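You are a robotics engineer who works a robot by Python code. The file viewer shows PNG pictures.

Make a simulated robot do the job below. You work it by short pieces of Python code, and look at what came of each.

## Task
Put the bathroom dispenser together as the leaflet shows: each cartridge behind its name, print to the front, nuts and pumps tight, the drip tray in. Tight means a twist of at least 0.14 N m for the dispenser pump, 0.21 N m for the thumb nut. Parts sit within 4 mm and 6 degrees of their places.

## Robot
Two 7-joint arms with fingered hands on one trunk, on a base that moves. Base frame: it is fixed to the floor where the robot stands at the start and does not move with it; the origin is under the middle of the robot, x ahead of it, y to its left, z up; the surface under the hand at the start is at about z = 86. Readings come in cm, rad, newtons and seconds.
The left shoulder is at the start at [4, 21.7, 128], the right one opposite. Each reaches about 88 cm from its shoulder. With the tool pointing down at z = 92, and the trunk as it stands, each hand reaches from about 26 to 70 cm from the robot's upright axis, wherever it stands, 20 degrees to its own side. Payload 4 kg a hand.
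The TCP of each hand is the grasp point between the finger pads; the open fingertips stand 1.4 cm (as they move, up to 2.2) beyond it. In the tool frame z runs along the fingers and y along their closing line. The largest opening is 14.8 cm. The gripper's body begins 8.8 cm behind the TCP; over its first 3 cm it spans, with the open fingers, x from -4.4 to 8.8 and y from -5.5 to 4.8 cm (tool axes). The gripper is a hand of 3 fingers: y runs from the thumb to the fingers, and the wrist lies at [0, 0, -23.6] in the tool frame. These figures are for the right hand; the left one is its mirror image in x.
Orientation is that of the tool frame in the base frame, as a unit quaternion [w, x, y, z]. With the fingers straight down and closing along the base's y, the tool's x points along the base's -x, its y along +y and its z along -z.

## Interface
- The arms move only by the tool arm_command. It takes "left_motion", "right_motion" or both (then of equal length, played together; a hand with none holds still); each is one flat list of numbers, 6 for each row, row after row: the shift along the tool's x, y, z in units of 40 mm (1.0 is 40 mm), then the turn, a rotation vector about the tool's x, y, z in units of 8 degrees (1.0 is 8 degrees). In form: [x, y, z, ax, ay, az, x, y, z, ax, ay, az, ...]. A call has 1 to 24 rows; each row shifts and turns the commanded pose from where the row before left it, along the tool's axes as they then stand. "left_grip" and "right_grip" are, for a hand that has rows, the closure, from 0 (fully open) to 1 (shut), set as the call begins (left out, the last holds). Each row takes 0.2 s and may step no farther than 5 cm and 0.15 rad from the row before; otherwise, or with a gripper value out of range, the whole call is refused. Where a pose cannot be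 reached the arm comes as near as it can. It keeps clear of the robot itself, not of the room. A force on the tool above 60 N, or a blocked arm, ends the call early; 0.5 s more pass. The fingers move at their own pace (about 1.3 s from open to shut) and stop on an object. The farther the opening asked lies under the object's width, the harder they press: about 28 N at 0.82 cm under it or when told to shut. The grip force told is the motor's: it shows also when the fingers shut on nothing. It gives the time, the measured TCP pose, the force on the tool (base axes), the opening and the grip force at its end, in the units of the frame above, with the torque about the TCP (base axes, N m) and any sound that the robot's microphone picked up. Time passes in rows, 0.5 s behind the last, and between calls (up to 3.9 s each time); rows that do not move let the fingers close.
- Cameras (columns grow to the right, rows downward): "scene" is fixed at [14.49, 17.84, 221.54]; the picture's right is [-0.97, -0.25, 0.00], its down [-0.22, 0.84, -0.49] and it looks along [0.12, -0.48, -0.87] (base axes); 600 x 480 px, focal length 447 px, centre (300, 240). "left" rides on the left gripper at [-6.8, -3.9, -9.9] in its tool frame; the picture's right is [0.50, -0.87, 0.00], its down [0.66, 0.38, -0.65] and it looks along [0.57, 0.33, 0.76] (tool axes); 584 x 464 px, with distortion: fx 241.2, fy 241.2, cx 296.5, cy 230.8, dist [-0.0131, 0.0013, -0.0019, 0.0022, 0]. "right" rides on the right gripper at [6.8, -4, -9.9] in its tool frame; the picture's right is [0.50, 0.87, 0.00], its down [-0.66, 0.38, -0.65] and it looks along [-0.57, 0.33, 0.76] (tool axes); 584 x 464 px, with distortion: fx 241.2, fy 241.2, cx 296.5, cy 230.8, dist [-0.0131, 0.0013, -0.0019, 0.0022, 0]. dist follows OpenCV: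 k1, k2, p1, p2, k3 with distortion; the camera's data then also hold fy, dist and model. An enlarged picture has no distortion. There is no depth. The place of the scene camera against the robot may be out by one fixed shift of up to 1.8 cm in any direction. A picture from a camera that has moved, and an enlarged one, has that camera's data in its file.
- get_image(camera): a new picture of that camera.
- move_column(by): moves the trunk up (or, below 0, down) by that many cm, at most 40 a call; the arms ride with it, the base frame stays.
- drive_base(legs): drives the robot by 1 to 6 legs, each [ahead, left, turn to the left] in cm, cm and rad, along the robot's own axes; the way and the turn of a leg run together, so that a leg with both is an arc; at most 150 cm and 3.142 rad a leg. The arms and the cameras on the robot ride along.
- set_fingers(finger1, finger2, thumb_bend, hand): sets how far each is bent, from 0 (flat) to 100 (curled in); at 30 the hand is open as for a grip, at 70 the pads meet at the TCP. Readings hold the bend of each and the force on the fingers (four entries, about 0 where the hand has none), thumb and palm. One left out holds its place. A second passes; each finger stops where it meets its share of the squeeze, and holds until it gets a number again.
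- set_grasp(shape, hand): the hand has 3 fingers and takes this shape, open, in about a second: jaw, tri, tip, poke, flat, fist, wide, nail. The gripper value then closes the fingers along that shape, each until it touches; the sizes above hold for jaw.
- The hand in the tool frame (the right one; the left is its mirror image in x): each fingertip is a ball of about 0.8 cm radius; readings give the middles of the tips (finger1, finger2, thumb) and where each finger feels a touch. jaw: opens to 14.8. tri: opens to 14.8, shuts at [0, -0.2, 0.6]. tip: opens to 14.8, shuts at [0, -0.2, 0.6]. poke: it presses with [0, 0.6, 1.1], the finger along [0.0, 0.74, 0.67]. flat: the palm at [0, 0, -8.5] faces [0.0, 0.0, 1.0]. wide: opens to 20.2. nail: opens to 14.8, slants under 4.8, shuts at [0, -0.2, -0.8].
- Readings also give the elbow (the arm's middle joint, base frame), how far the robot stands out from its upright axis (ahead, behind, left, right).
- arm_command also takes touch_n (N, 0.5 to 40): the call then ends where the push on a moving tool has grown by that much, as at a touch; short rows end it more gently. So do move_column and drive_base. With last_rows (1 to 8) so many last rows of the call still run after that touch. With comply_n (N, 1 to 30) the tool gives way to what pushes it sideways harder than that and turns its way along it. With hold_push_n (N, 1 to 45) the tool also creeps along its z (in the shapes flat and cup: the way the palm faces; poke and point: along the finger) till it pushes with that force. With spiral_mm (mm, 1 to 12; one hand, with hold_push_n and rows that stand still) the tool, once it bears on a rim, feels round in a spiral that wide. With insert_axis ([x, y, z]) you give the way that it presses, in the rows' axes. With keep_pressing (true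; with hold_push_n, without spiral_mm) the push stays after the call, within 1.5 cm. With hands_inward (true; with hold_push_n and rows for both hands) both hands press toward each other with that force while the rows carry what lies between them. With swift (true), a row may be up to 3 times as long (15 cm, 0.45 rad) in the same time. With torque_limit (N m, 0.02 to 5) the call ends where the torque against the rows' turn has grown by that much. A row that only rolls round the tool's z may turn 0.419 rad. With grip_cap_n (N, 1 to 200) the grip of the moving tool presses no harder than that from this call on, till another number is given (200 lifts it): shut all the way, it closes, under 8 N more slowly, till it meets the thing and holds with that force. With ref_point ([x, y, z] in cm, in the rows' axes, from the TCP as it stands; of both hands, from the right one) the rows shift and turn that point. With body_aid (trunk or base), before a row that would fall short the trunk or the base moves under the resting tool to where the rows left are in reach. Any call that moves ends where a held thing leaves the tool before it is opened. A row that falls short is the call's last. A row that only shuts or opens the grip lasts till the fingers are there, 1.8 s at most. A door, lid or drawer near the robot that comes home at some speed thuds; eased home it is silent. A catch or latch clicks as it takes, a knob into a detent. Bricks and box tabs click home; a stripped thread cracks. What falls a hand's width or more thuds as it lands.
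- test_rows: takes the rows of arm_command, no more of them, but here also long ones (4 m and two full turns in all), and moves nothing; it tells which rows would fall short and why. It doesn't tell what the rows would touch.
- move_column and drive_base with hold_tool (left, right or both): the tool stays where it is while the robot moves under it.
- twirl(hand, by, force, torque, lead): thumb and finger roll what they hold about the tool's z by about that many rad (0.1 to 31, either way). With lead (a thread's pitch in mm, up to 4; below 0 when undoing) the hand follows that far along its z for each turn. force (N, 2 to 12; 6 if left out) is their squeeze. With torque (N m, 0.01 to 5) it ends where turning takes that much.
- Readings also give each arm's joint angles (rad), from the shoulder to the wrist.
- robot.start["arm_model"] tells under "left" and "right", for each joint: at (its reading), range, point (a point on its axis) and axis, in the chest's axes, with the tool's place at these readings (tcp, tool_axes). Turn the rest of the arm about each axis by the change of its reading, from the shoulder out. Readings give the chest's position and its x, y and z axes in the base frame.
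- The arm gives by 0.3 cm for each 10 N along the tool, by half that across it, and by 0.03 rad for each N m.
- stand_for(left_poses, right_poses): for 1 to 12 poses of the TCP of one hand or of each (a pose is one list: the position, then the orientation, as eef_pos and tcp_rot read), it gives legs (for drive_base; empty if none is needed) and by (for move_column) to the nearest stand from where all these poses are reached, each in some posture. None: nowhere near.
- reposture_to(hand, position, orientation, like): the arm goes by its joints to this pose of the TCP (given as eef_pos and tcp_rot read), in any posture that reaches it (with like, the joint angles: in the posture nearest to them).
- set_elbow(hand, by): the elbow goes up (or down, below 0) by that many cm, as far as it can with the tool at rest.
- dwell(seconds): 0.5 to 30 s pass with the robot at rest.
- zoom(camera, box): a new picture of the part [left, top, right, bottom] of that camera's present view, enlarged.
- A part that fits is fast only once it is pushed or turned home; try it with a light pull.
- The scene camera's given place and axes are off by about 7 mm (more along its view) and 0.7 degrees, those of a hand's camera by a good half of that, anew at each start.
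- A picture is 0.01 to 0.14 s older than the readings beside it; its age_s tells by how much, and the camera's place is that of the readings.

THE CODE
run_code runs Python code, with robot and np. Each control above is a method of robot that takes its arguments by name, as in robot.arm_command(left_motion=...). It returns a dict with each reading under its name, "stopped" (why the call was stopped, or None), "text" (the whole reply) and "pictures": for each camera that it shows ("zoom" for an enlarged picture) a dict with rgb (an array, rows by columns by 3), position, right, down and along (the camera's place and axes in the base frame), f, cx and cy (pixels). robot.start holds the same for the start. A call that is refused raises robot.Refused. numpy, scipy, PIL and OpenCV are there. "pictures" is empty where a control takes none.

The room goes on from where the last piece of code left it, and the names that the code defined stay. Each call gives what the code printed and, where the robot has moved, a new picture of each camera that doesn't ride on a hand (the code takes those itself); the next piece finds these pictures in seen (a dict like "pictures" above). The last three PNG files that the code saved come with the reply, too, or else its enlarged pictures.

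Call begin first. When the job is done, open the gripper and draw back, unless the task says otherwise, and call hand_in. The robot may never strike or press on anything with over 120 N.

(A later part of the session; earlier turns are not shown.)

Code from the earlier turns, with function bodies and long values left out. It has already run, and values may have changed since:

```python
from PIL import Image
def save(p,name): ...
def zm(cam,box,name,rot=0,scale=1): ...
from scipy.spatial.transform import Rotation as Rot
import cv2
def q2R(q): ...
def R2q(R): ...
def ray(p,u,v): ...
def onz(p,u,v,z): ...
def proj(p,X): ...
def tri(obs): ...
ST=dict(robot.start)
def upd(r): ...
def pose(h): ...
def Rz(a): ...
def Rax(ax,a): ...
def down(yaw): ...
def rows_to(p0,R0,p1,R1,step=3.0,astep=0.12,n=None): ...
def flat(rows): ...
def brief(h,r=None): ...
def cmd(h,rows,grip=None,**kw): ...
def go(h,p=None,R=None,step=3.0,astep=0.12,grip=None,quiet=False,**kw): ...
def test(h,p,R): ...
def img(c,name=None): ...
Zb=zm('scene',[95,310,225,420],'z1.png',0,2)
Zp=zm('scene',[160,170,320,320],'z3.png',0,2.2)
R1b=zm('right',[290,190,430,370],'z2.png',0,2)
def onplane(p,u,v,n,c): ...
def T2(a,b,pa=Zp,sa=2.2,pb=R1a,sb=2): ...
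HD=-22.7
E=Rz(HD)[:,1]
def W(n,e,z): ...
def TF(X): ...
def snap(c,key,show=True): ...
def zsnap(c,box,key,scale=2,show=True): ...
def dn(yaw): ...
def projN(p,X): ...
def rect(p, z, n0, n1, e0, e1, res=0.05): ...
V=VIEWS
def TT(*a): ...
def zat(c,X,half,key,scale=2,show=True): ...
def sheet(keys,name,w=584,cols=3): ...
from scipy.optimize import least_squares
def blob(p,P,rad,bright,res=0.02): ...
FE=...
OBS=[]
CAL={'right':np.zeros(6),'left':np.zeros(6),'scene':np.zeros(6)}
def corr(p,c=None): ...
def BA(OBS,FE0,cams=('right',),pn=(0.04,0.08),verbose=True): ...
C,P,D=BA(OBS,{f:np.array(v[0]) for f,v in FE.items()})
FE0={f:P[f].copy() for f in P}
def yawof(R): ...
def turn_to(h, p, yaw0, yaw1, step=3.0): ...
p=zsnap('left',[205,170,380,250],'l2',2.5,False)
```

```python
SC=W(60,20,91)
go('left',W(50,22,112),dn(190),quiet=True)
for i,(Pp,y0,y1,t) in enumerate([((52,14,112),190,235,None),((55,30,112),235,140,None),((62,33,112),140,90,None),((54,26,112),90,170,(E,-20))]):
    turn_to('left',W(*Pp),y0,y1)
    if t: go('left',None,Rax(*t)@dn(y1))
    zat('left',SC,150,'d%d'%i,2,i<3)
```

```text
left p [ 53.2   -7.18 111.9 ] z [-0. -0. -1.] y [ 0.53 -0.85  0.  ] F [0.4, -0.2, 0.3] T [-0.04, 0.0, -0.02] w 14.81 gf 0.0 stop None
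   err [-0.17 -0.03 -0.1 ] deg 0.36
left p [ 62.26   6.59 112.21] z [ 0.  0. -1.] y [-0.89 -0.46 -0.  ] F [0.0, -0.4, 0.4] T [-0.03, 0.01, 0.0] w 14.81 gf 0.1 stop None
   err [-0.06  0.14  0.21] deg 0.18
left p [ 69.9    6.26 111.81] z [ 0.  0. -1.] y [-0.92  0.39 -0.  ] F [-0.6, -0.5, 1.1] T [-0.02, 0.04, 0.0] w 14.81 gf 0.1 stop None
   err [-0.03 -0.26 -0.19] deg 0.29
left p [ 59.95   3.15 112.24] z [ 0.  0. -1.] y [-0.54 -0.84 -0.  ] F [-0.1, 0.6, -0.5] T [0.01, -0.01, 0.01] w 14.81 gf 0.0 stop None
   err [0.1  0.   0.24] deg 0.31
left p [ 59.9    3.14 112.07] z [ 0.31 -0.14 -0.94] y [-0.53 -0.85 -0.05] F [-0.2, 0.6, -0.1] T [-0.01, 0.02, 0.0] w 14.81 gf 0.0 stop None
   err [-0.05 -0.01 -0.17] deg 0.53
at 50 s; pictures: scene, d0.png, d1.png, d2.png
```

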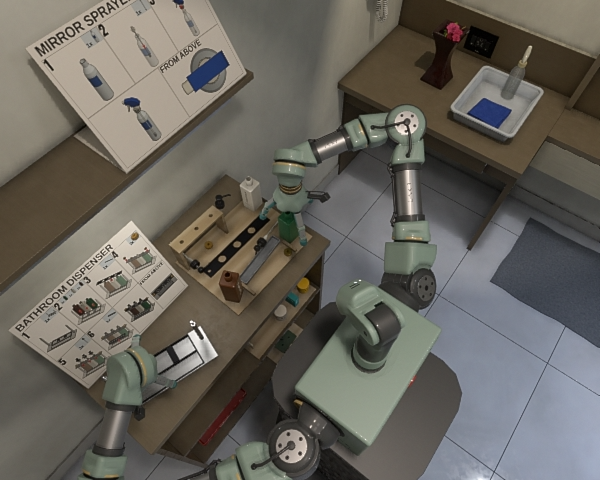

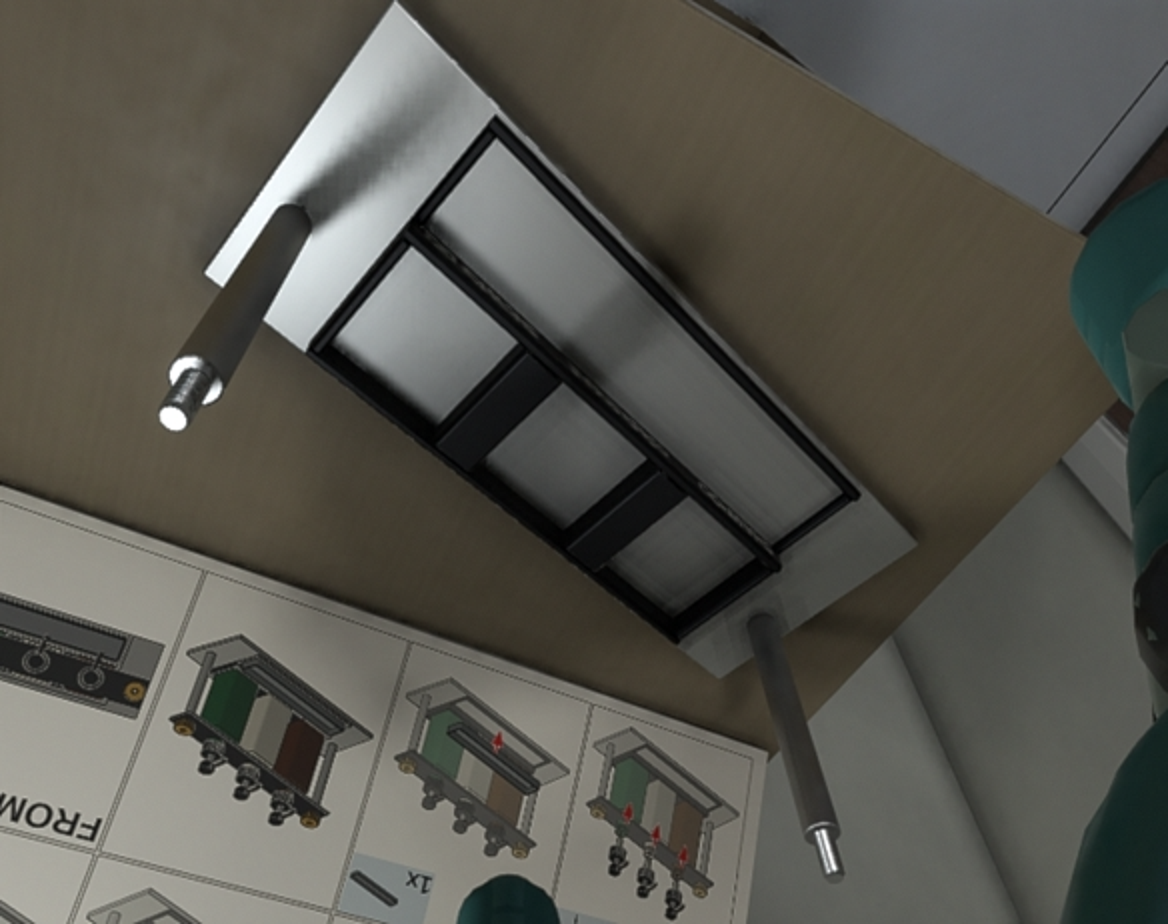

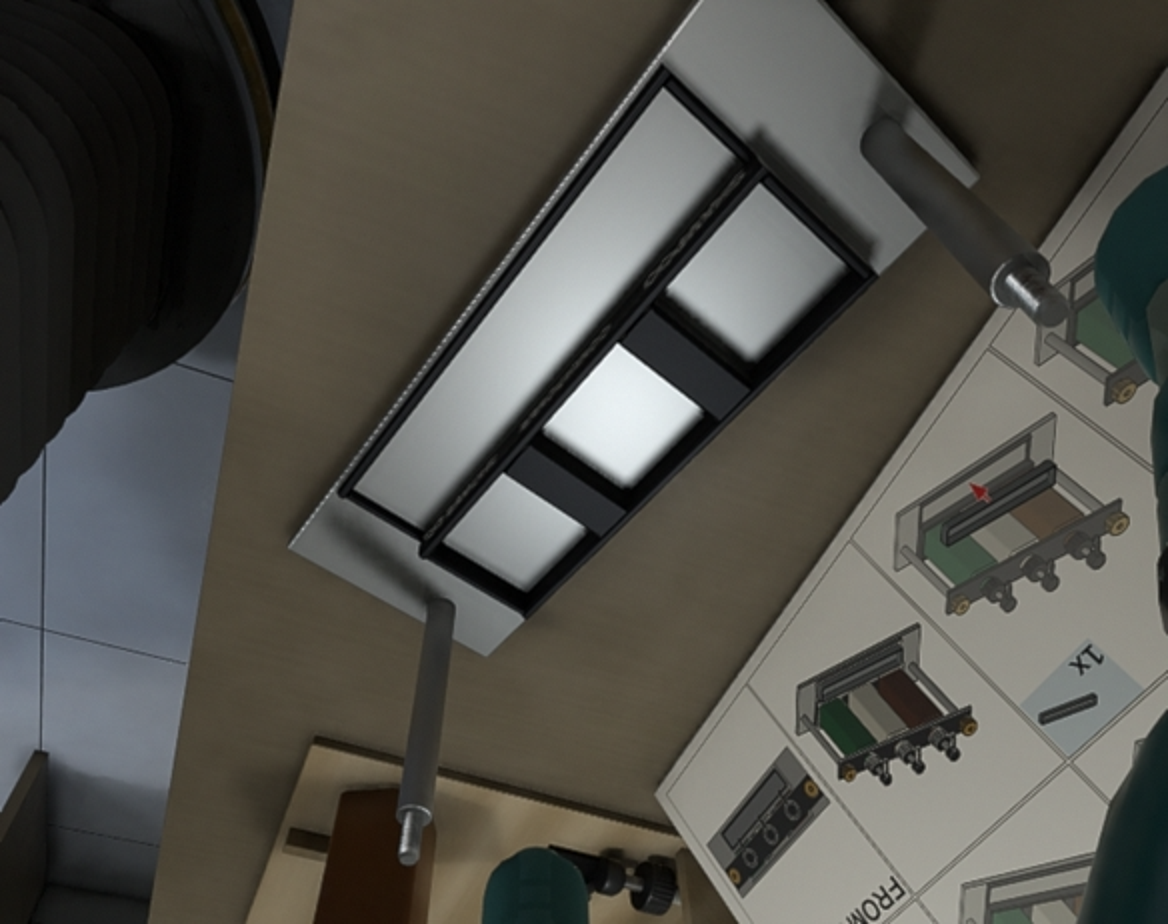

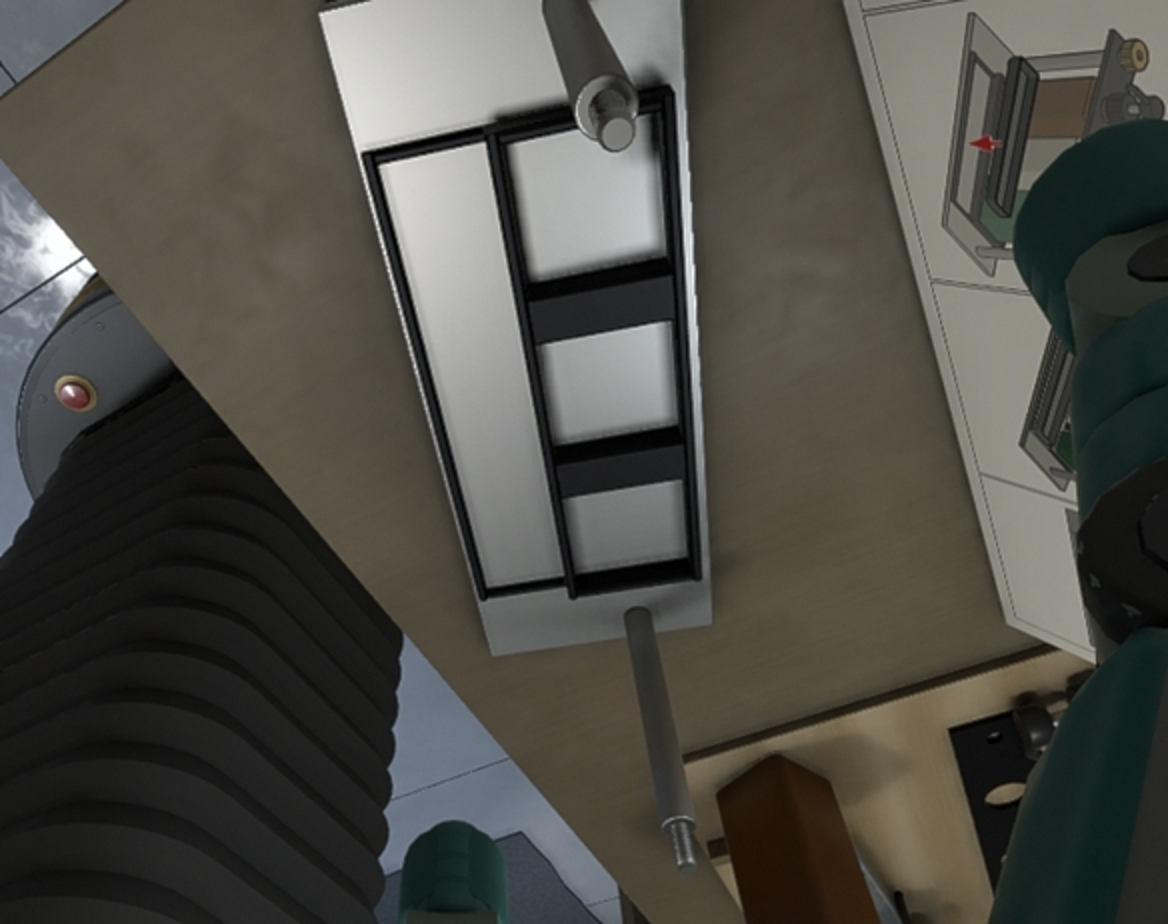

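```python
save(V['d3'],'d3.png')
go('left',W(38,44,118),dn(170))
go('right',W(52,6,114),dn(10)); zat('right',SC,150,'e0')
go('right',W(58,6,113),dn(50)); zat('right',SC,150,'e1')
print(ST['text'])
```

```text
left p [ 52.06  25.88 117.8 ] z [ 0. -0. -1.] y [-0.54 -0.84  0.  ] F [-0.2, -0.3, -0.5] T [0.02, 0.02, 0.0] w 14.81 gf 0.0 stop None
   err [ 0.02 -0.05 -0.2 ] deg 0.27
right p [ 40.36 -34.76 115.48] z [ 0.    0.01 -1.  ] y [0.32 0.95 0.01] F [0.5, -0.2, 1.1] T [0.04, 0.0, -0.02] w 14.8 gf 0.1 stop None
   err [ -9.93 -20.23   1.48] deg 6.07
right p [ 40.53 -34.76 115.39] z [ 0.    0.01 -1.  ] y [0.32 0.95 0.01] F [-0.2, 0.4, 0.3] T [-0.03, 0.0, 0.03] w 14.8 gf 0.1 stop None
   err [-15.29 -17.91   2.39] deg 46.06
time: 55.3
left_eef_pos: [52.07, 25.9, 117.81]
left_tcp_rot: [0.001, 0.959, -0.282, 0.002]
left_force: [0.6, -0.1, 0.0]
left_ft_torque: [0.0, 0.04, -0.04]
left_grip_width: 14.81
left_finger_force: 0.1
left_shape: jaw
left_bend: [30.0, 30.0, 30.0]
left_finger forces: [0.0, 0.0, 0.0, 0.0, 0.0, 0.1]
left_fingertips: [[-7.06, 4.09, 0.53], [7.05, 4.12, 0.61], [-0.02, -8.21, 0.65]]
left_joint angles: [1.742, 1.569, -1.248, 2.059, -2.44, 2.658, 0.824]
left_elbow: [34.35, 44.59, 129.13]
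right_eef_pos: [40.53, -34.76, 115.39]
right_tcp_rot: [0.002, 0.163, 0.987, 0.003]
right_force: [-0.2, 0.4, 0.3]
right_ft_torque: [-0.03, 0.0, 0.03]
right_grip_width: 14.8
right_finger_force: 0.1
right_shape: jaw
right_bend: [30.0, 30.0, 30.0]
right_finger forces: [0.0, 0.1, 0.0, 0.0, 0.0, 0.0]
right_fingertips: [[7.14, 4.06, 0.61], [-7.09, 4.14, 0.62], [-0.1, -8.24, 0.58]]
right_joint angles: [-1.148, 2.555, 1.388, 1.986, -1.785, 1.778, 2.306]
right_elbow: [21.3, -55.67, 140.1]
right hand out of reach, approached as far as the arm can: row 1 (row 1: joint 1, 2 at its end (1 is at the shoulder); short by 2.8 cm and 0.105 rad)
right joints allow a turn about the tool's z of: [0.698, -5.236]
trunk travel left (down, up): [-44.9, 5.7]
robot x, y, heading: [6.09, -6.61, -0.397]
stands out: [50.8, 27.6, 64.9, 45.9]
chest position: [6.1, -6.65, 127.79]
chest axes: [[0.9225, -0.3859, -0.0035], [0.3859, 0.9226, -0.0013], [0.0037, -0.0001, 1.0]]
at 55 s; pictures: scene, d3.png, e0.png, e1.png
```

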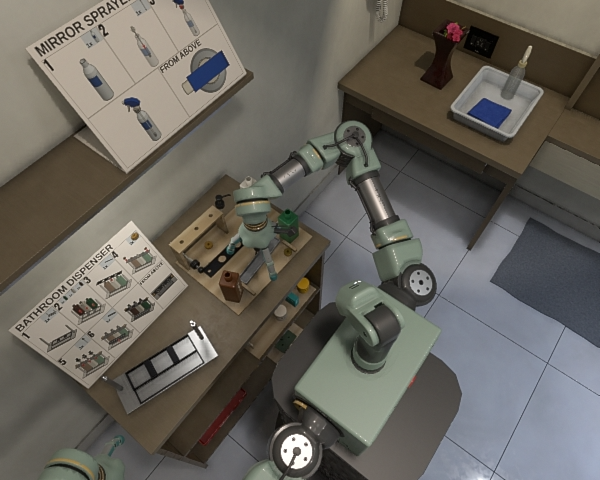

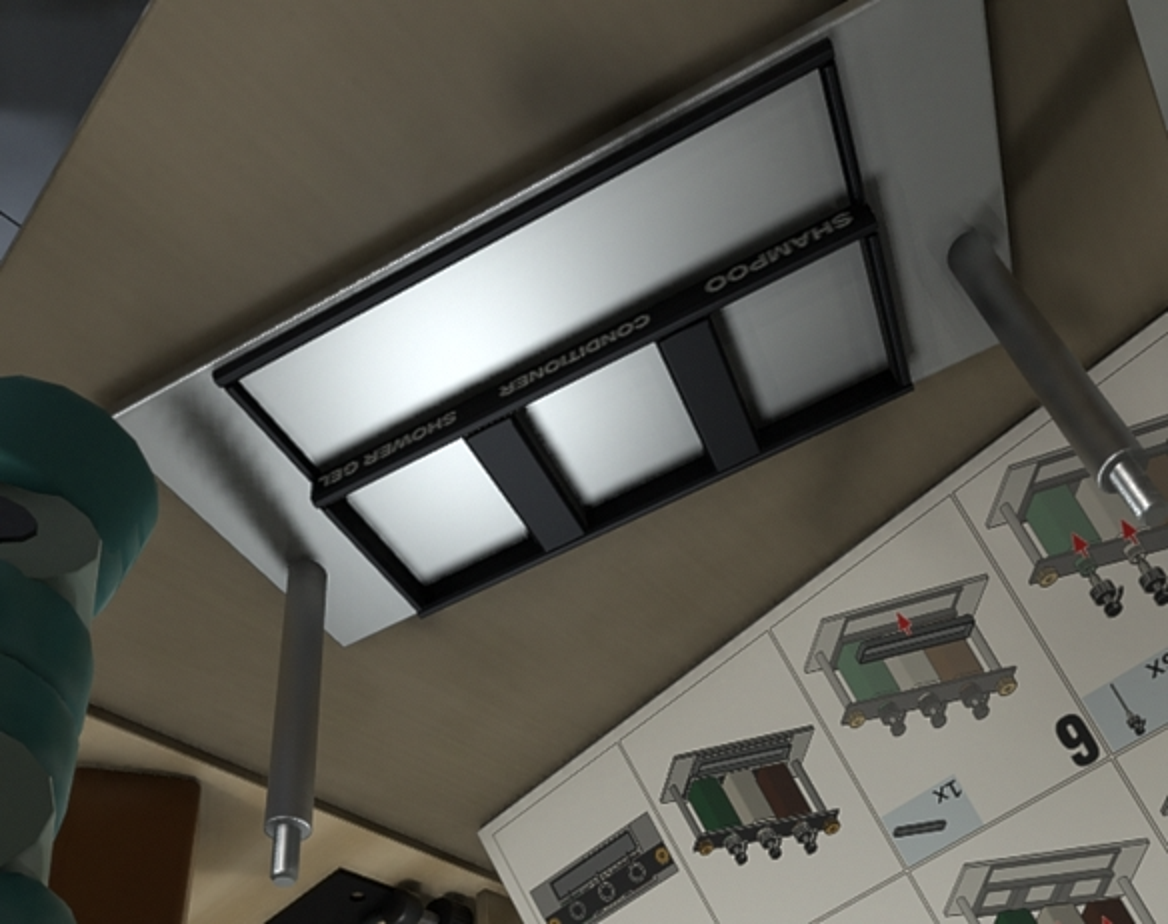

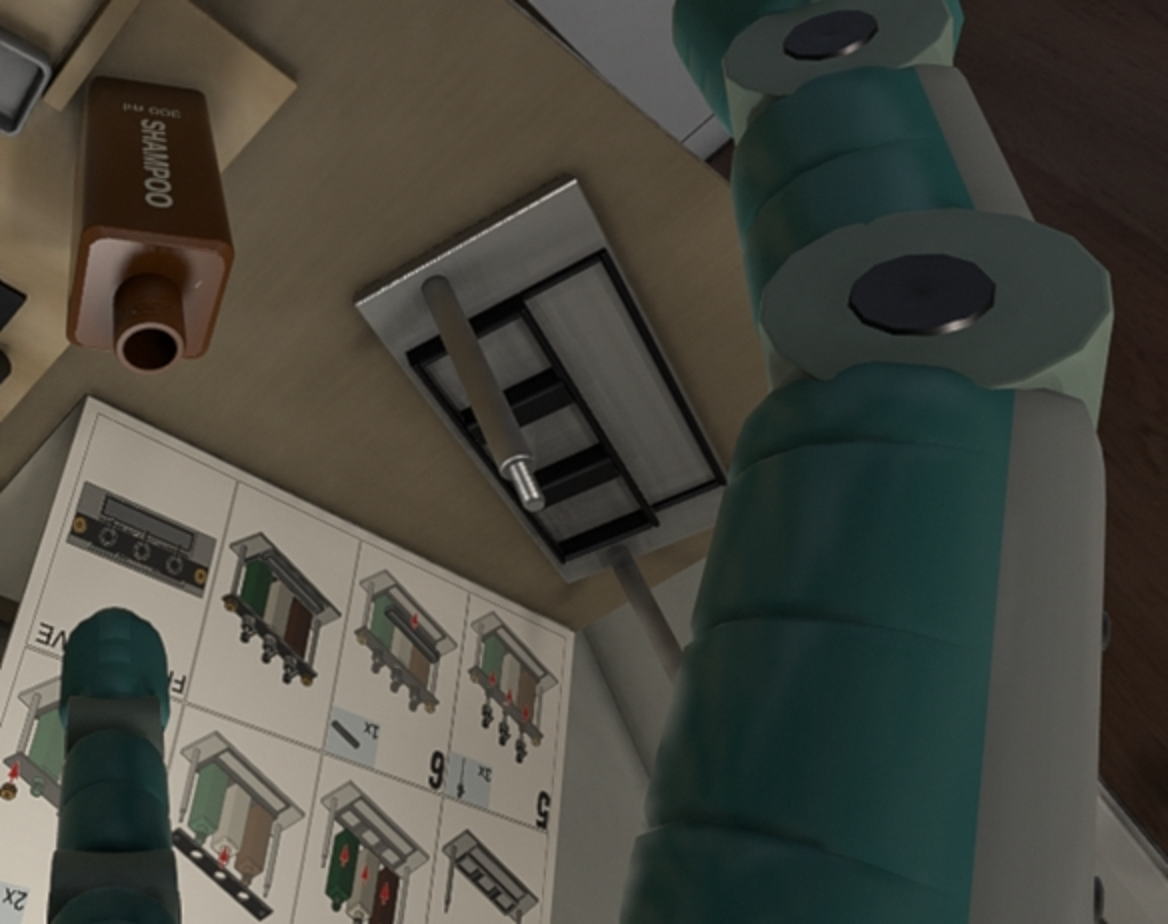

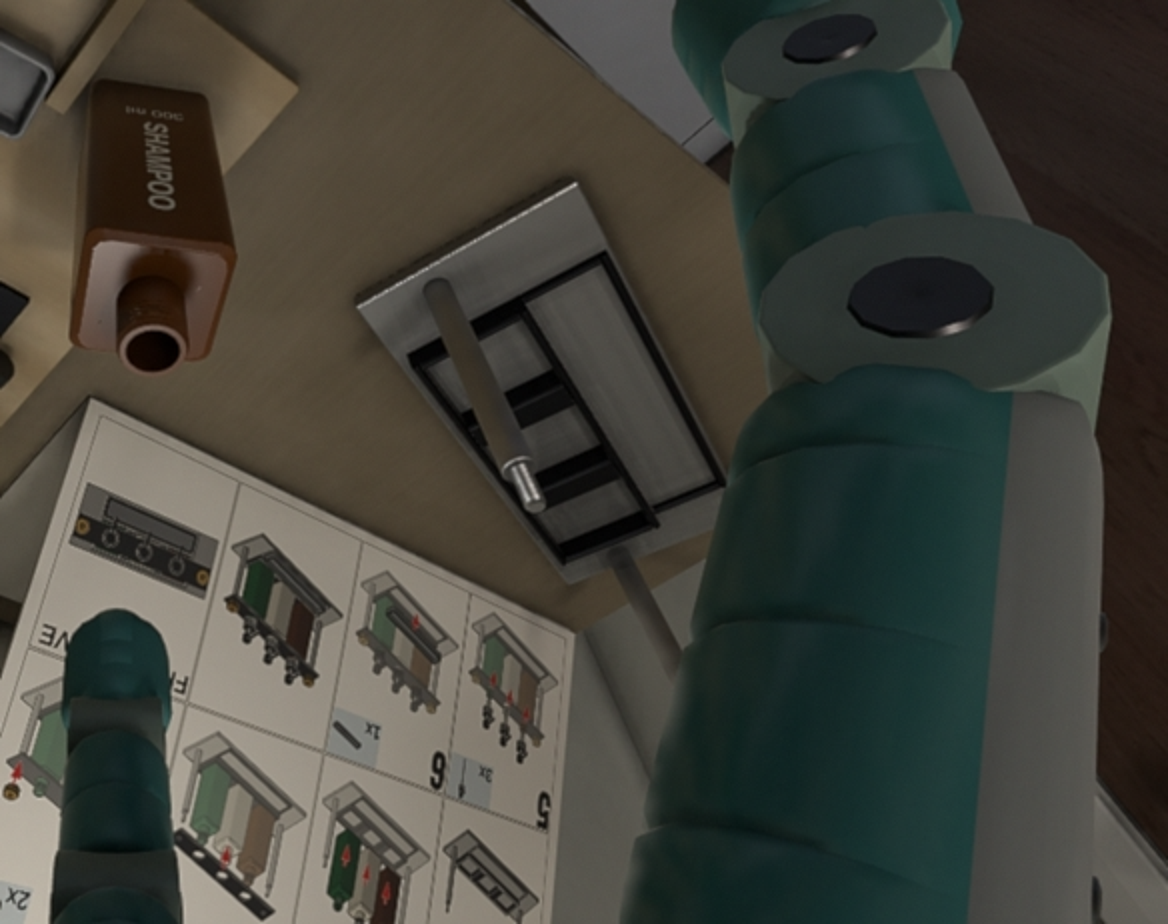

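```python
AM=robot.start['arm_model']
def fk(h,q,chest=None):
    m=AM[h]; R=np.eye(3); t=np.zeros(3); pts=[]
    for i in range(7):
        a=np.array(m['axis'][i],float); a/=np.linalg.norm(a); c=np.array(m['point'][i],float)
        pts.append(R@c+t)
        Ri=Rot.from_rotvec(a*(q[i]-m['at'][i])).as_matrix()
        t=R@(c-Ri@c)+t; R=R@Ri
    p=R@np.array(m['tcp'])+t; Rt=R@np.array(m['tool_axes']).T
    if chest is None: chest=(np.array(ST['chest position']),np.array(ST['chest axes']).T)
    cp,cR=chest
    return cp+cR@p,cR@Rt,[cp+cR@x for x in pts]
for h in ['left','right']:
    p,R,pts=fk(h,ST[h+'_joint angles']); print(p,pose(h)[0],np.abs(R-pose(h)[1]).max(),pts[3],ST[h+'_elbow'])
def ik(h,p,R,q0,chest=None,w=0.02):
    rg=np.array(AM[h]['range']); q0=np.clip(np.array(q0,float),rg[:,0]+.03,rg[:,1]-.03)
    def res(q):
        a,b,_=fk(h,q,chest); return np.concatenate([a-p,20*Rot.from_matrix(b.T@R).as_rotvec(),w*(q-q0)])
    s=least_squares(res,q0,bounds=(rg[:,0]+.02,rg[:,1]-.02)); return s.x,np.linalg.norm(s.fun[:6])
for P_,y in [((40,-40,122),0),((52,6,114),10),((60,20,102),-18),((60,20,102),72),((60,20,102),162),((75,-40,98),0)]:
    q,e=ik('right',W(*P_),dn(y),[1.8,0.8,-1.4,1.8,-1.9,2.0,0]); print(P_,y,q,round(e,2),TF(fk('right',q)[2][3]))
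```

```text
[ 51.57  26.37 117.87] [ 52.07  25.9  117.81] 0.002656987124592348 [ 34.41  44.87 129.1 ] [34.35, 44.59, 129.13]
[ 40.   -34.34 115.65] [ 40.53 -34.76 115.39] 0.005494664483601303 [ 21.44 -55.44 140.67] [21.3, -55.67, 140.1]
(40, -40, 122) 0 [ 1.89  1.28 -1.29  2.16 -2.23  2.64  1.46] 0.0 [ 24.09 -59.28 133.07]
(52, 6, 114) 10 [ 1.56 -0.06 -1.23  1.48 -2.56  2.45  1.99] 0.0 [ 48.03 -20.18 128.62]
(60, 20, 102) -18 [ 1.52 -0.38 -1.57  0.8  -2.16  1.72  2.54] 3.09 [ 44.47  -8.78 126.23]
(60, 20, 102) 72 [ 1.52 -0.38 -1.57  0.8  -2.16  1.72  0.97] 3.09 [ 44.47  -8.78 126.23]
(60, 20, 102) 162 [ 1.52 -0.38 -1.57  0.8  -2.15  1.72 -0.6 ] 3.09 [ 44.47  -8.78 126.23]
(75, -40, 98) 0 [ 1.48  0.31 -1.72  0.19 -1.94  1.73  0.92] 0.46 [ 47.23 -33.49 124.34]
at 55 s; pictures: none, as the robot has not moved
```

```python
def scaled(p,s,cam):
    q=dict(p); q['f']=p['f']*s; q['cx']=p['cx']*s; q['cy']=p['cy']*s; q['cam']=cam
    q['rgb']=np.array(Image.fromarray(np.asarray(p['rgb']).astype(np.uint8)).resize((int(p['rgb'].shape[1]*s),int(p['rgb'].shape[0]*s)),Image.BICUBIC)); return q
V['Zb']=scaled(Zb,2,'scene'); V['Zp']=scaled(Zp,2.2,'scene'); V['R1b']=scaled(R1b,2,'right')
M={'l1':dict(FR=(94,238),FL=(1043,212),sR=(41,779),sL=(1098,764),pR=(69,716),pL=(1071,702),lf=(220,717),lg=(1118,512)),
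'd0':dict(FR=(396,2),BR=(205,272),FL=(917,543),BL=(720,679),sR=(173,418),sL=(835,876),pR=(196,380),pL=(822,832),lg=(769,752)),
'd1':dict(FR=(288,547),BR=(487,657),sR=(408,859),sL=(1051,310),pR=(414,816),pL=(1019,280),lf=(655,793)),
'd2':dict(FR=(491,656),BR=(711,624),FL=(319,13),sL=(617,134),sR=(686,866),pL=(606,103),pR=(679,826),lf=(1006,622)),
'd3':dict(FR=(112,416),BR=(345,646),sR=(284,879),pR=(289,826),pL=(1123,472),lf=(478,831)),
'e0':dict(FR=(577,180),BR=(356,303),BL=(569,582),sR=(534,505),pR=(516,467),lf=(88,396),lg=(574,632)),
'R1b':dict(FR=(790,266),BR=(553,323),sR=(712,577),sL=(763,840),lf=(247,342),lg=(620,678)),
'Zb':dict(FR=(1107,398),BR=(951,141),FL=(317,909),BL=(187,614),sR=(876,104),sL=(93,583),pR=(888,122),pL=(117,597)),
'Zp':dict(h1=(822,346),h2=(741,424),h3=(639,523),h4=(534,624),h5=(444,711),n1=(996,573),n2=(438,523),lf=(294,817))}
OB2=[(k,f,np.array(uv,float)) for k in M for f,uv in M[k].items()]
for f in {o[1] for o in OB2}-set(FE0):
    FE0[f]=TF(tri([(V[k],*uv) for k,g,uv in OB2 if g==f and k[0]!='Z'])[0])
C,P,D=BA(OBS+OB2,FE0,cams=('right','left','scene'))
```

```text
right [ 0.01  0.01  0.39  0.36 -0.03  0.22] sd [0.05 0.08 0.08 0.07 0.07 0.07]
left [ 0.32  0.02  0.27 -0.03  0.18 -0.18] sd [0.04 0.08 0.08 0.07 0.07 0.08]
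scene [ 0.58  0.66 -1.75  0.74 -0.83  0.24] sd [0.23 0.23 0.15 0.08 0.09 0.08]
BL [69.9  33.28 87.26]
BR [60.74  5.24 87.02]
FL [59.25 37.06 86.89]
FR [49.91  8.83 86.98]
h1 [ 70.52 -37.74  87.04]
h2 [ 70.77 -31.63  87.07]
h3 [ 71.1  -24.23  87.09]
h4 [ 71.41 -16.84  87.15]
h5 [ 71.7  -10.74  87.16]
lf [73.91 -2.57 86.57]
lg [73.91 39.16 86.76]
n1 [ 54.64 -32.    88.57]
n2 [ 78.36 -17.75  88.61]
pL [66.2  33.32 99.46]
pR [57.71  7.65 99.52]
sL [ 66.16  33.3  101.42]
sR [ 57.7    7.67 101.47]
R1a [-0.01 -0.01 -0.01  0.04 -0.06  0.  ]
R1b [ 0.01  0.02  0.01  0.04  0.04 -0.04]
Zb [-0.  0. -0. -0. -0. -0.]
Zp [ 0. -0.  0.  0.  0.  0.]
b1 [-0.01 -0.   -0.01  0.02 -0.05  0.04]
b2 [-0.01  0.   -0.    0.   -0.03  0.03]
b3 [-0.01 -0.   -0.02  0.01 -0.05  0.05]
c0 [ 0.05 -0.02 -0.02  0.07  0.18  0.13]
c1 [ 0.02 -0.02 -0.01  0.07  0.07  0.04]
c2 [-0.02  0.02  0.   -0.05 -0.07  0.  ]
c3 [ 0.   -0.02  0.    0.06 -0.01  0.06]
c4 [-0.02  0.01 -0.03 -0.05  0.01 -0.07]
c5 [-0.04  0.02  0.01 -0.05 -0.06 -0.18]
c6 [ 0.02  0.02  0.04 -0.04  0.05 -0.04]
c7 [-0.    0.01  0.02 -0.01 -0.   -0.04]
d0 [ 0.03 -0.   -0.06  0.01  0.04  0.2 ]
d1 [ 0.04 -0.01  0.01 -0.    0.02  0.09]
d2 [-0.02  0.01 -0.02 -0.04 -0.1  -0.07]
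d3 [ 0.01  0.02 -0.01  0.11  0.06 -0.22]
e0 [ 0.01 -0.01  0.02 -0.11  0.05 -0.  ]
l1 [-0.06 -0.02  0.12 -0.06 -0.02 -0.01]
rms 0.03164093088050037 [(('d3', 'FR'), array([-0.34,  0.13])), (('R1b', 'lg'), array([ 0.02, -0.09])), (('Zb', 'FR'), array([-0.09,  0.01])), (('d3', 'sR'), array([ 0.03, -0.08]))]
at 55 s; pictures: none, as the robot has not moved
```

```python
OB2=[o for o in OB2 if o[:2]!=('d3','FR')]
C,P,D=BA(OBS+OB2,FE0,cams=('right','left','scene'),verbose=False)
for c in C: CAL[c]=C[c].copy()
FE0.update({f:P[f].copy() for f in P}); DV={k:D[k].copy() for k in D}
def cv(k):
    p=V[k]; return corr(p,CAL[p.get('cam','right')]+DV.get(k,0))
def TT(*a):
    X,er=tri([(cv(k),u,v) for k,u,v in a]); return TF(X),np.round(er,2)
def OZ(k,u,v,z): return TF(onz(cv(k),u,v,z))
pR=(P['pR']+P['sR'])/2; pL=(P['pL']+P['sL'])/2
SO=W(*((pR+pL)/2)[:2],0); SU=W(*(pL-pR)[:2],0); print(np.linalg.norm(SU)); SU/=np.linalg.norm(SU); SV=np.array([SU[1],-SU[0],0])
SY=np.degrees(np.arctan2(SV[1],SV[0]))-HD; print(TF(SO),SY)
def S(v,u,z): return SO+SV*v+SU*u+np.array([0,0,z])
def SF(X): return np.array([(X-SO)@SV,(X-SO)@SU,X[2]])
from PIL import ImageDraw
def topview(k,z,a0,a1,b0,b1,res=0.025,F=None,grid=1,gain=1.0):
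    F=F or W; p=cv(k)
    as_=np.arange(a1,a0,-res); bs=np.arange(b1,b0,-res)
    o=F(0,0,z); A=F(1,0,z)-o; B=F(0,1,z)-o
    X=o+as_[:,None,None]*A+bs[None,:,None]*B
    uv,d=projN(p,X); uv[d<0]=-100
    im=cv2.remap(np.asarray(p['rgb']).astype(np.uint8),(uv[...,0]-0.5).astype(np.float32),(uv[...,1]-0.5).astype(np.float32),cv2.INTER_LINEAR)
    if gain!=1: im=(255*(im/255.)**(1/gain)).astype(np.uint8)
    I=Image.fromarray(im); dr=ImageDraw.Draw(I)
    for a in np.arange(np.ceil(a0/grid)*grid,a1,grid):
        for b in np.arange(np.ceil(b0/grid)*grid,b1,grid):
            x,y=(b1-b)/res,(a1-a)/res; dr.line([x-2,y,x+2,y],fill=(255,0,0)); dr.line([x,y-2,x,y+2],fill=(255,0,0))
        dr.text((2,(a1-a)/res-5),'%g'%a,fill=(255,255,0))
    for b in np.arange(np.ceil(b0/grid)*grid,b1,grid): dr.text(((b1-b)/res-6,2),'%g'%b,fill=(255,255,0))
    return I
def stack(ims,name,vert=True):
    if vert: T=Image.new('RGB',(max(i.width for i in ims),sum(i.height for i in ims)))
    else: T=Image.new('RGB',(sum(i.width for i in ims),max(i.height for i in ims)))
    o=0
    for i in ims:
        T.paste(i,(0,o) if vert else (o,0)); o+=i.height if vert else i.width
    T.save(name)
stack([topview(k,87.0,-9,5,-16,16,F=S,gain=1.5) for k in ['d2','l1']],'t1.png')
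stack([topview(k,88.5,-9,5,-16,16,F=S,gain=1.5) for k in ['d2','l1']],'t2.png')
```

```text
27.022624922049832
[61.93 20.48  0.  ] -18.275380767330777
at 55 s; pictures: t1.png, t2.png
```

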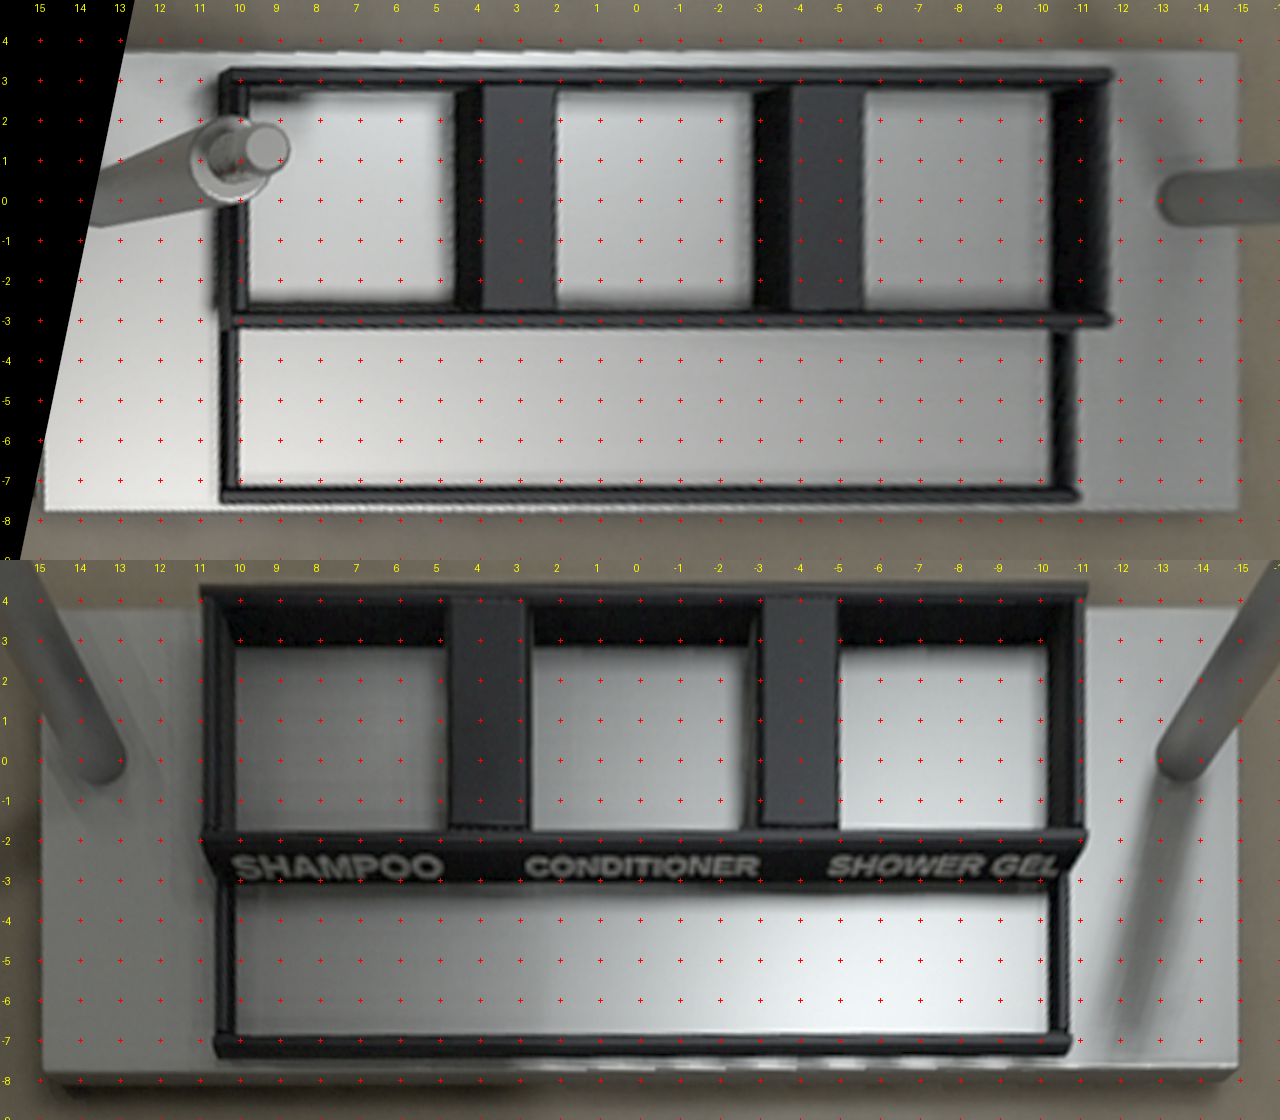

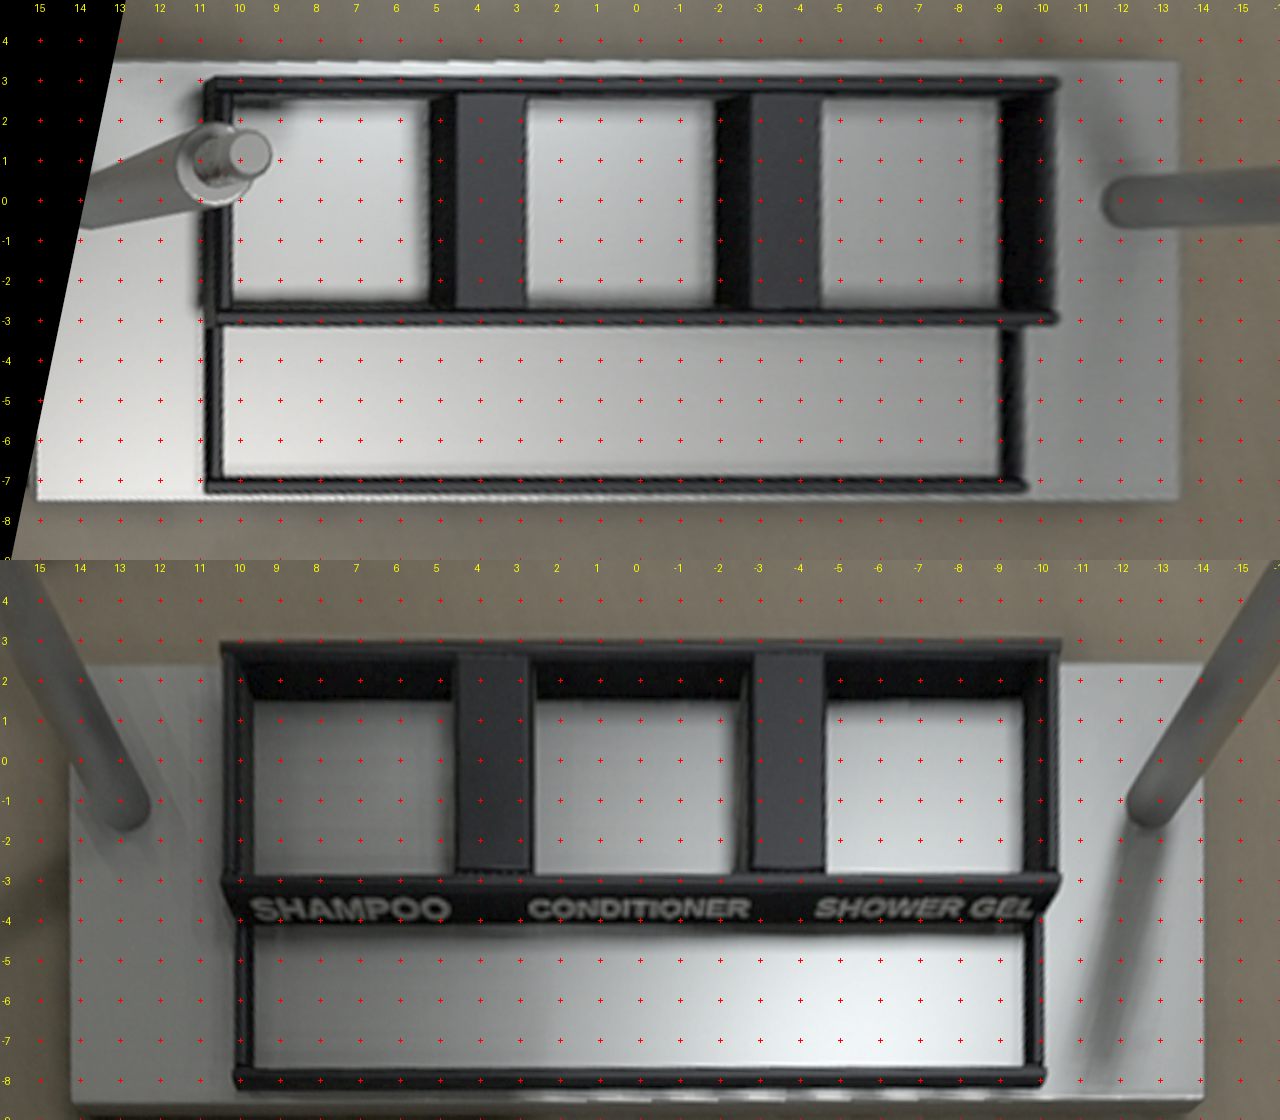

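```python
save(V['c2'],'c2.png'); save(V['c3'],'c3.png'); save(V['c4'],'c4.png')
```

```text
at 55 s; pictures: c2.png, c3.png, c4.png
```

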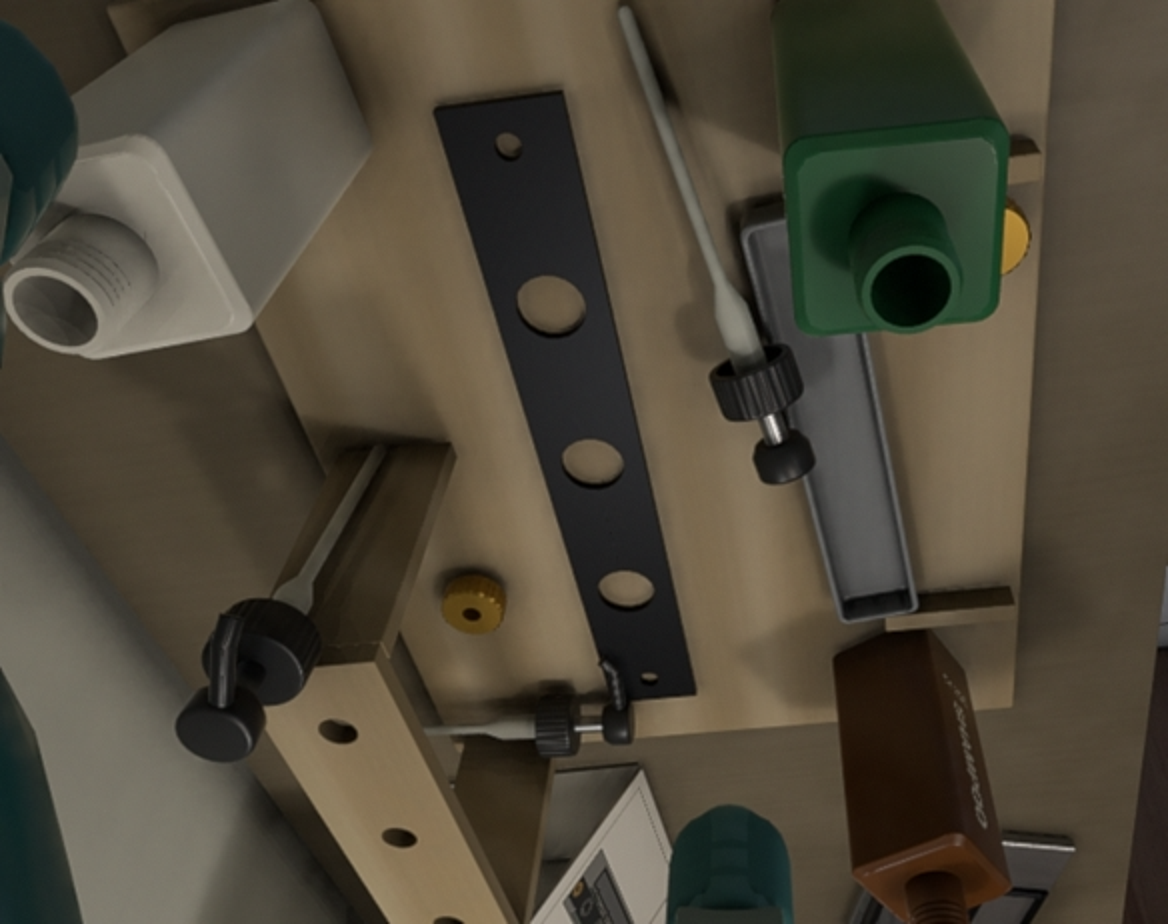

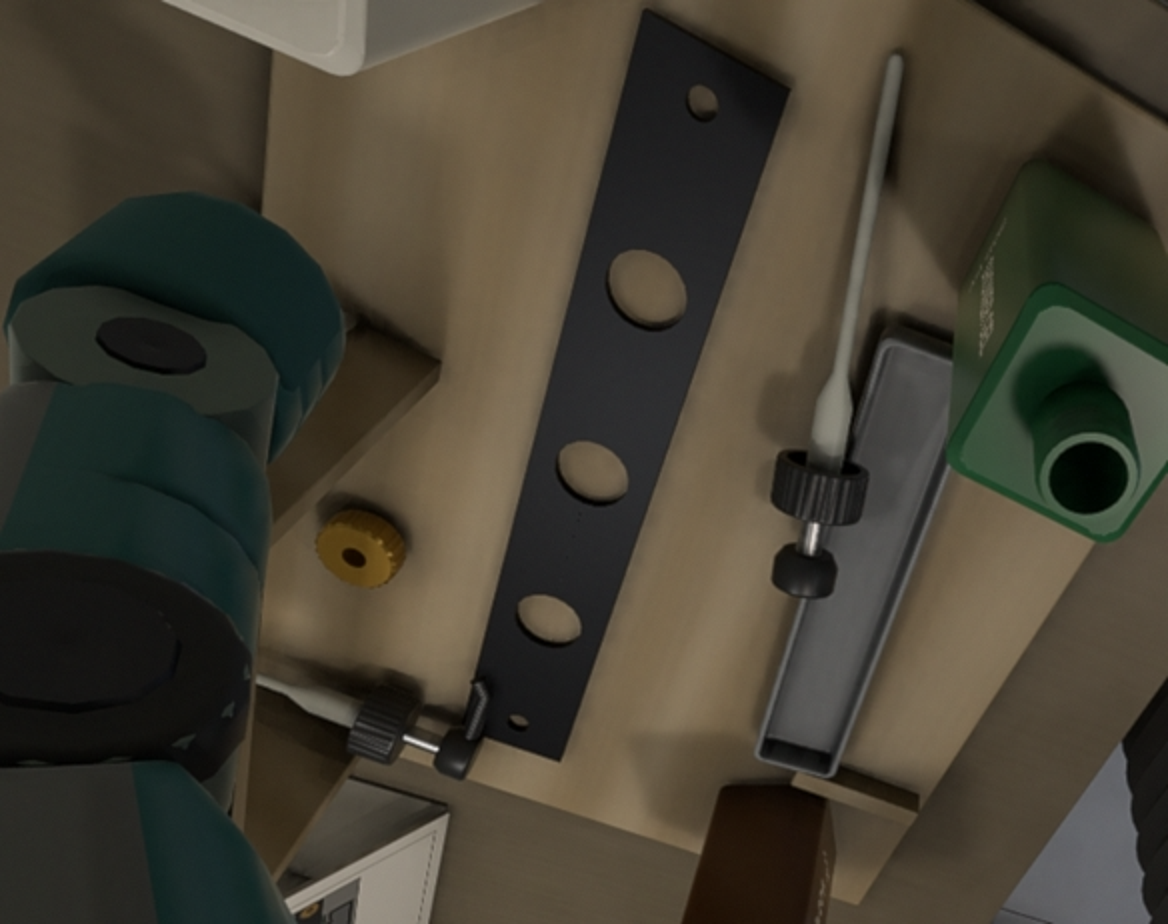

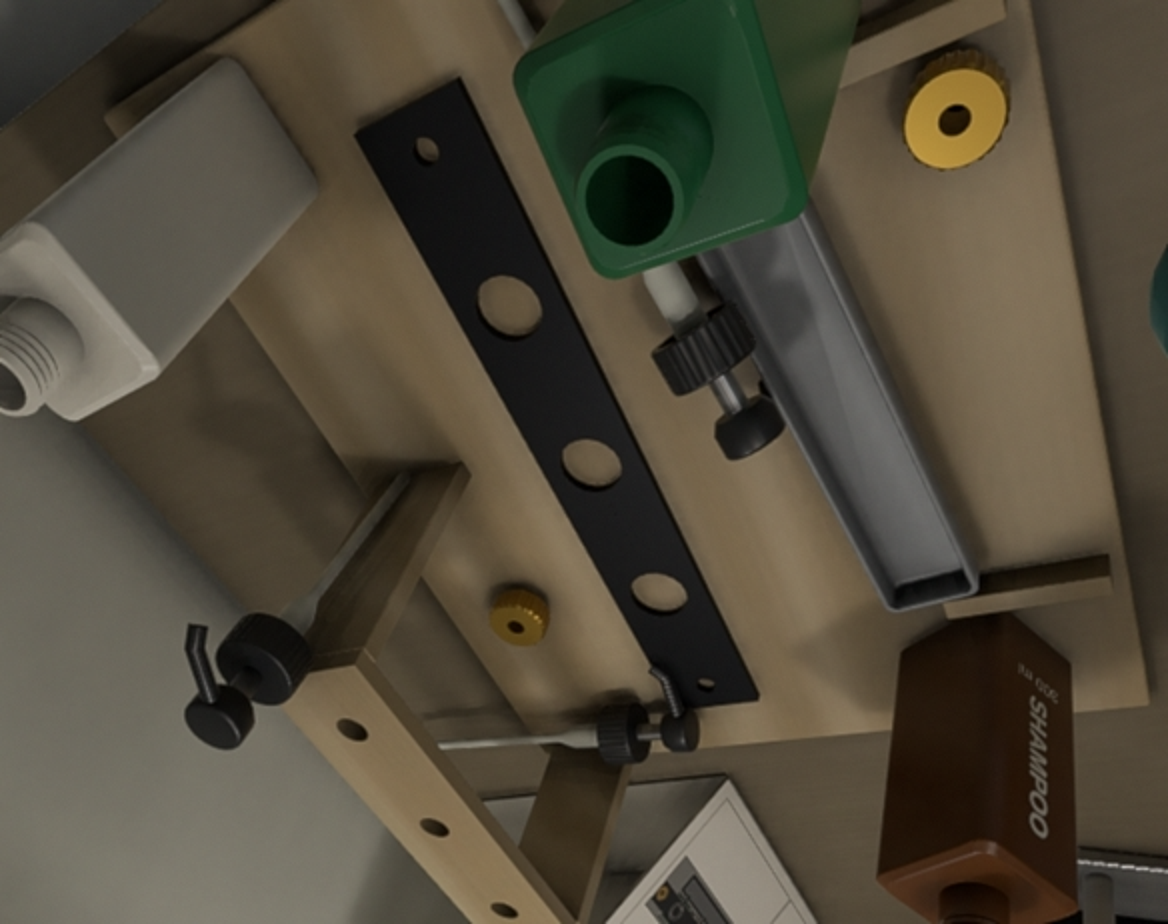

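```python
print('green',TT(('c2',910,290),('c3',1088,477),('c4',629,199),('Zp',995,296)))
print('white',TT(('c2',55,309),('Zp',720,65),('a3',230,278)))
print('brown',TT(('e0',149,347),('R1b',467,382),('Zp',572,738),('a3',400,104)))
print('pumpA head top',TT(('c2',216,728),('c4',216,722),('b1',570,786),('Zp',510,192)))
print('pumpA collar top',TT(('c2',255,667),('c4',256,670),('b1',582,678)))
print('pumpA spout tip',TT(('c4',198,626),('b1',380,724),('Zp',594,181)))
print('pumpA tube tip',TT(('c2',380,447),('c4',405,476)))
print('pumpB tube tip',TT(('c2',624,7),('c3',896,54),('b3',208,697)))
print('pumpB stem at collar',TT(('c2',770,415),('c3',813,523),('c4',724,381)))
print('pumpB head ctr',TT(('c2',784,457),('c3',805,571),('c4',749,427),('b3',651,469)))
print('pumpB collar ctr',TT(('c2',757,384),('c3',819,487),('c4',704,349),('b3',551,521)))
print('pumpC head ctr',TT(('c2',619,722),('c3',456,752),('c4',680,731),('b2',588,268)))
print('pumpC collar ctr',TT(('c2',558,726),('c3',383,726),('c4',623,733),('b2',592,391)))
print('pumpC spout tip',TT(('c2',603,663),('c4',654,670),('b2',402,309),('c3',476,682)))
print('rack top FR',TT(('c2',378,659),('c4',356,664),('b1',615,513)))
print('rack foot FR',TT(('c2',449,443),('c4',463,463),('b1',603,160)))
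print('rack foot FL',TT(('b2',700,353),('Zp',297,712)))
print('rack top FL',TT(('b2',926,684),('Zp',236,589)))
print('rack top BR',TT(('b1',684,668),('Zp',470,252)))
print('board FL',TT(('c2',1013,708),('c4',1149,705),('e0',297,83)))
print('board BR',TT(('c2',108,13),('c4',105,118)))
print('plate c1',TT(('c2',434,107),('c3',644,9),('c4',355,134),('b3',393,866)))
print('plate c2',TT(('c2',563,93),('c3',790,91),('c4',459,80),('b3',322,750)))
print('plate c3',TT(('c2',696,694),('c3',561,761),('c4',760,699),('b2',538,75)))
```

```text
green (array([ 58.68, -37.95, 102.  ]), array([0.01, 0.07, 0.06, 0.02]))
white (array([ 77.83, -40.65, 101.51]), array([0.15, 0.15, 0.21]))
brown (array([ 59.16,  -9.4 , 102.01]), array([0.05, 0.06, 0.02, 0.03]))
pumpA head top (array([ 79.62, -28.22, 103.57]), array([0.02, 0.04, 0.02, 0.05]))
pumpA collar top (array([ 79.56, -27.91, 100.85]), array([0.04, 0.08, 0.07]))
pumpA spout tip (array([ 77.67, -31.55, 102.55]), array([0.12, 0.05, 0.1 ]))
pumpA tube tip (array([ 79.65, -26.49,  87.23]), array([0.03, 0.03]))
pumpB tube tip (array([ 65.65, -41.25,  87.11]), array([0.06, 0.04, 0.02]))
pumpB stem at collar (array([ 63.15, -27.53,  90.47]), array([0.06, 0.05, 0.06]))
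pumpB head ctr (array([ 62.85, -25.82,  90.9 ]), array([0.02, 0.03, 0.04, 0.01]))
pumpB collar ctr (array([ 63.4 , -28.79,  90.23]), array([0.03, 0.04, 0.04, 0.02]))
pumpC head ctr (array([73.64, -9.03, 88.5 ]), array([0.06, 0.07, 0.04, 0.03]))
pumpC collar ctr (array([76.69, -9.36, 88.53]), array([0.03, 0.05, 0.06, 0.05]))
pumpC spout tip (array([ 73.5 , -12.84,  87.9 ]), array([0.01, 0.06, 0.04, 0.06]))
rack top FR (array([ 76.68, -26.11,  99.4 ]), array([0.07, 0.02, 0.07]))
rack foot FR (array([ 76.77, -26.05,  86.96]), array([0.07, 0.03, 0.07]))
rack foot FL (array([77.68, -6.56, 86.71]), array([0.06, 0.06]))
rack top FL (array([77.38, -6.59, 99.53]), array([0.09, 0.09]))
rack top BR (array([ 81.09, -26.11,  99.96]), array([0.03, 0.03]))
board FL (array([53.61, -4.94, 86.94]), array([0.05, 0.07, 0.1 ]))
board BR (array([ 81.9 , -43.89,  86.73]), array([0.07, 0.07]))
plate c1 (array([ 72.6 , -39.29,  87.22]), array([0.09, 0.03, 0.02, 0.06]))
plate c2 (array([ 68.2 , -39.07,  87.27]), array([0.03, 0.  , 0.04, 0.07]))
plate c3 (array([69.57, -9.18, 87.31]), array([0.04, 0.01, 0.05, 0.02]))
at 55 s; pictures: none, as the robot has not moved
```

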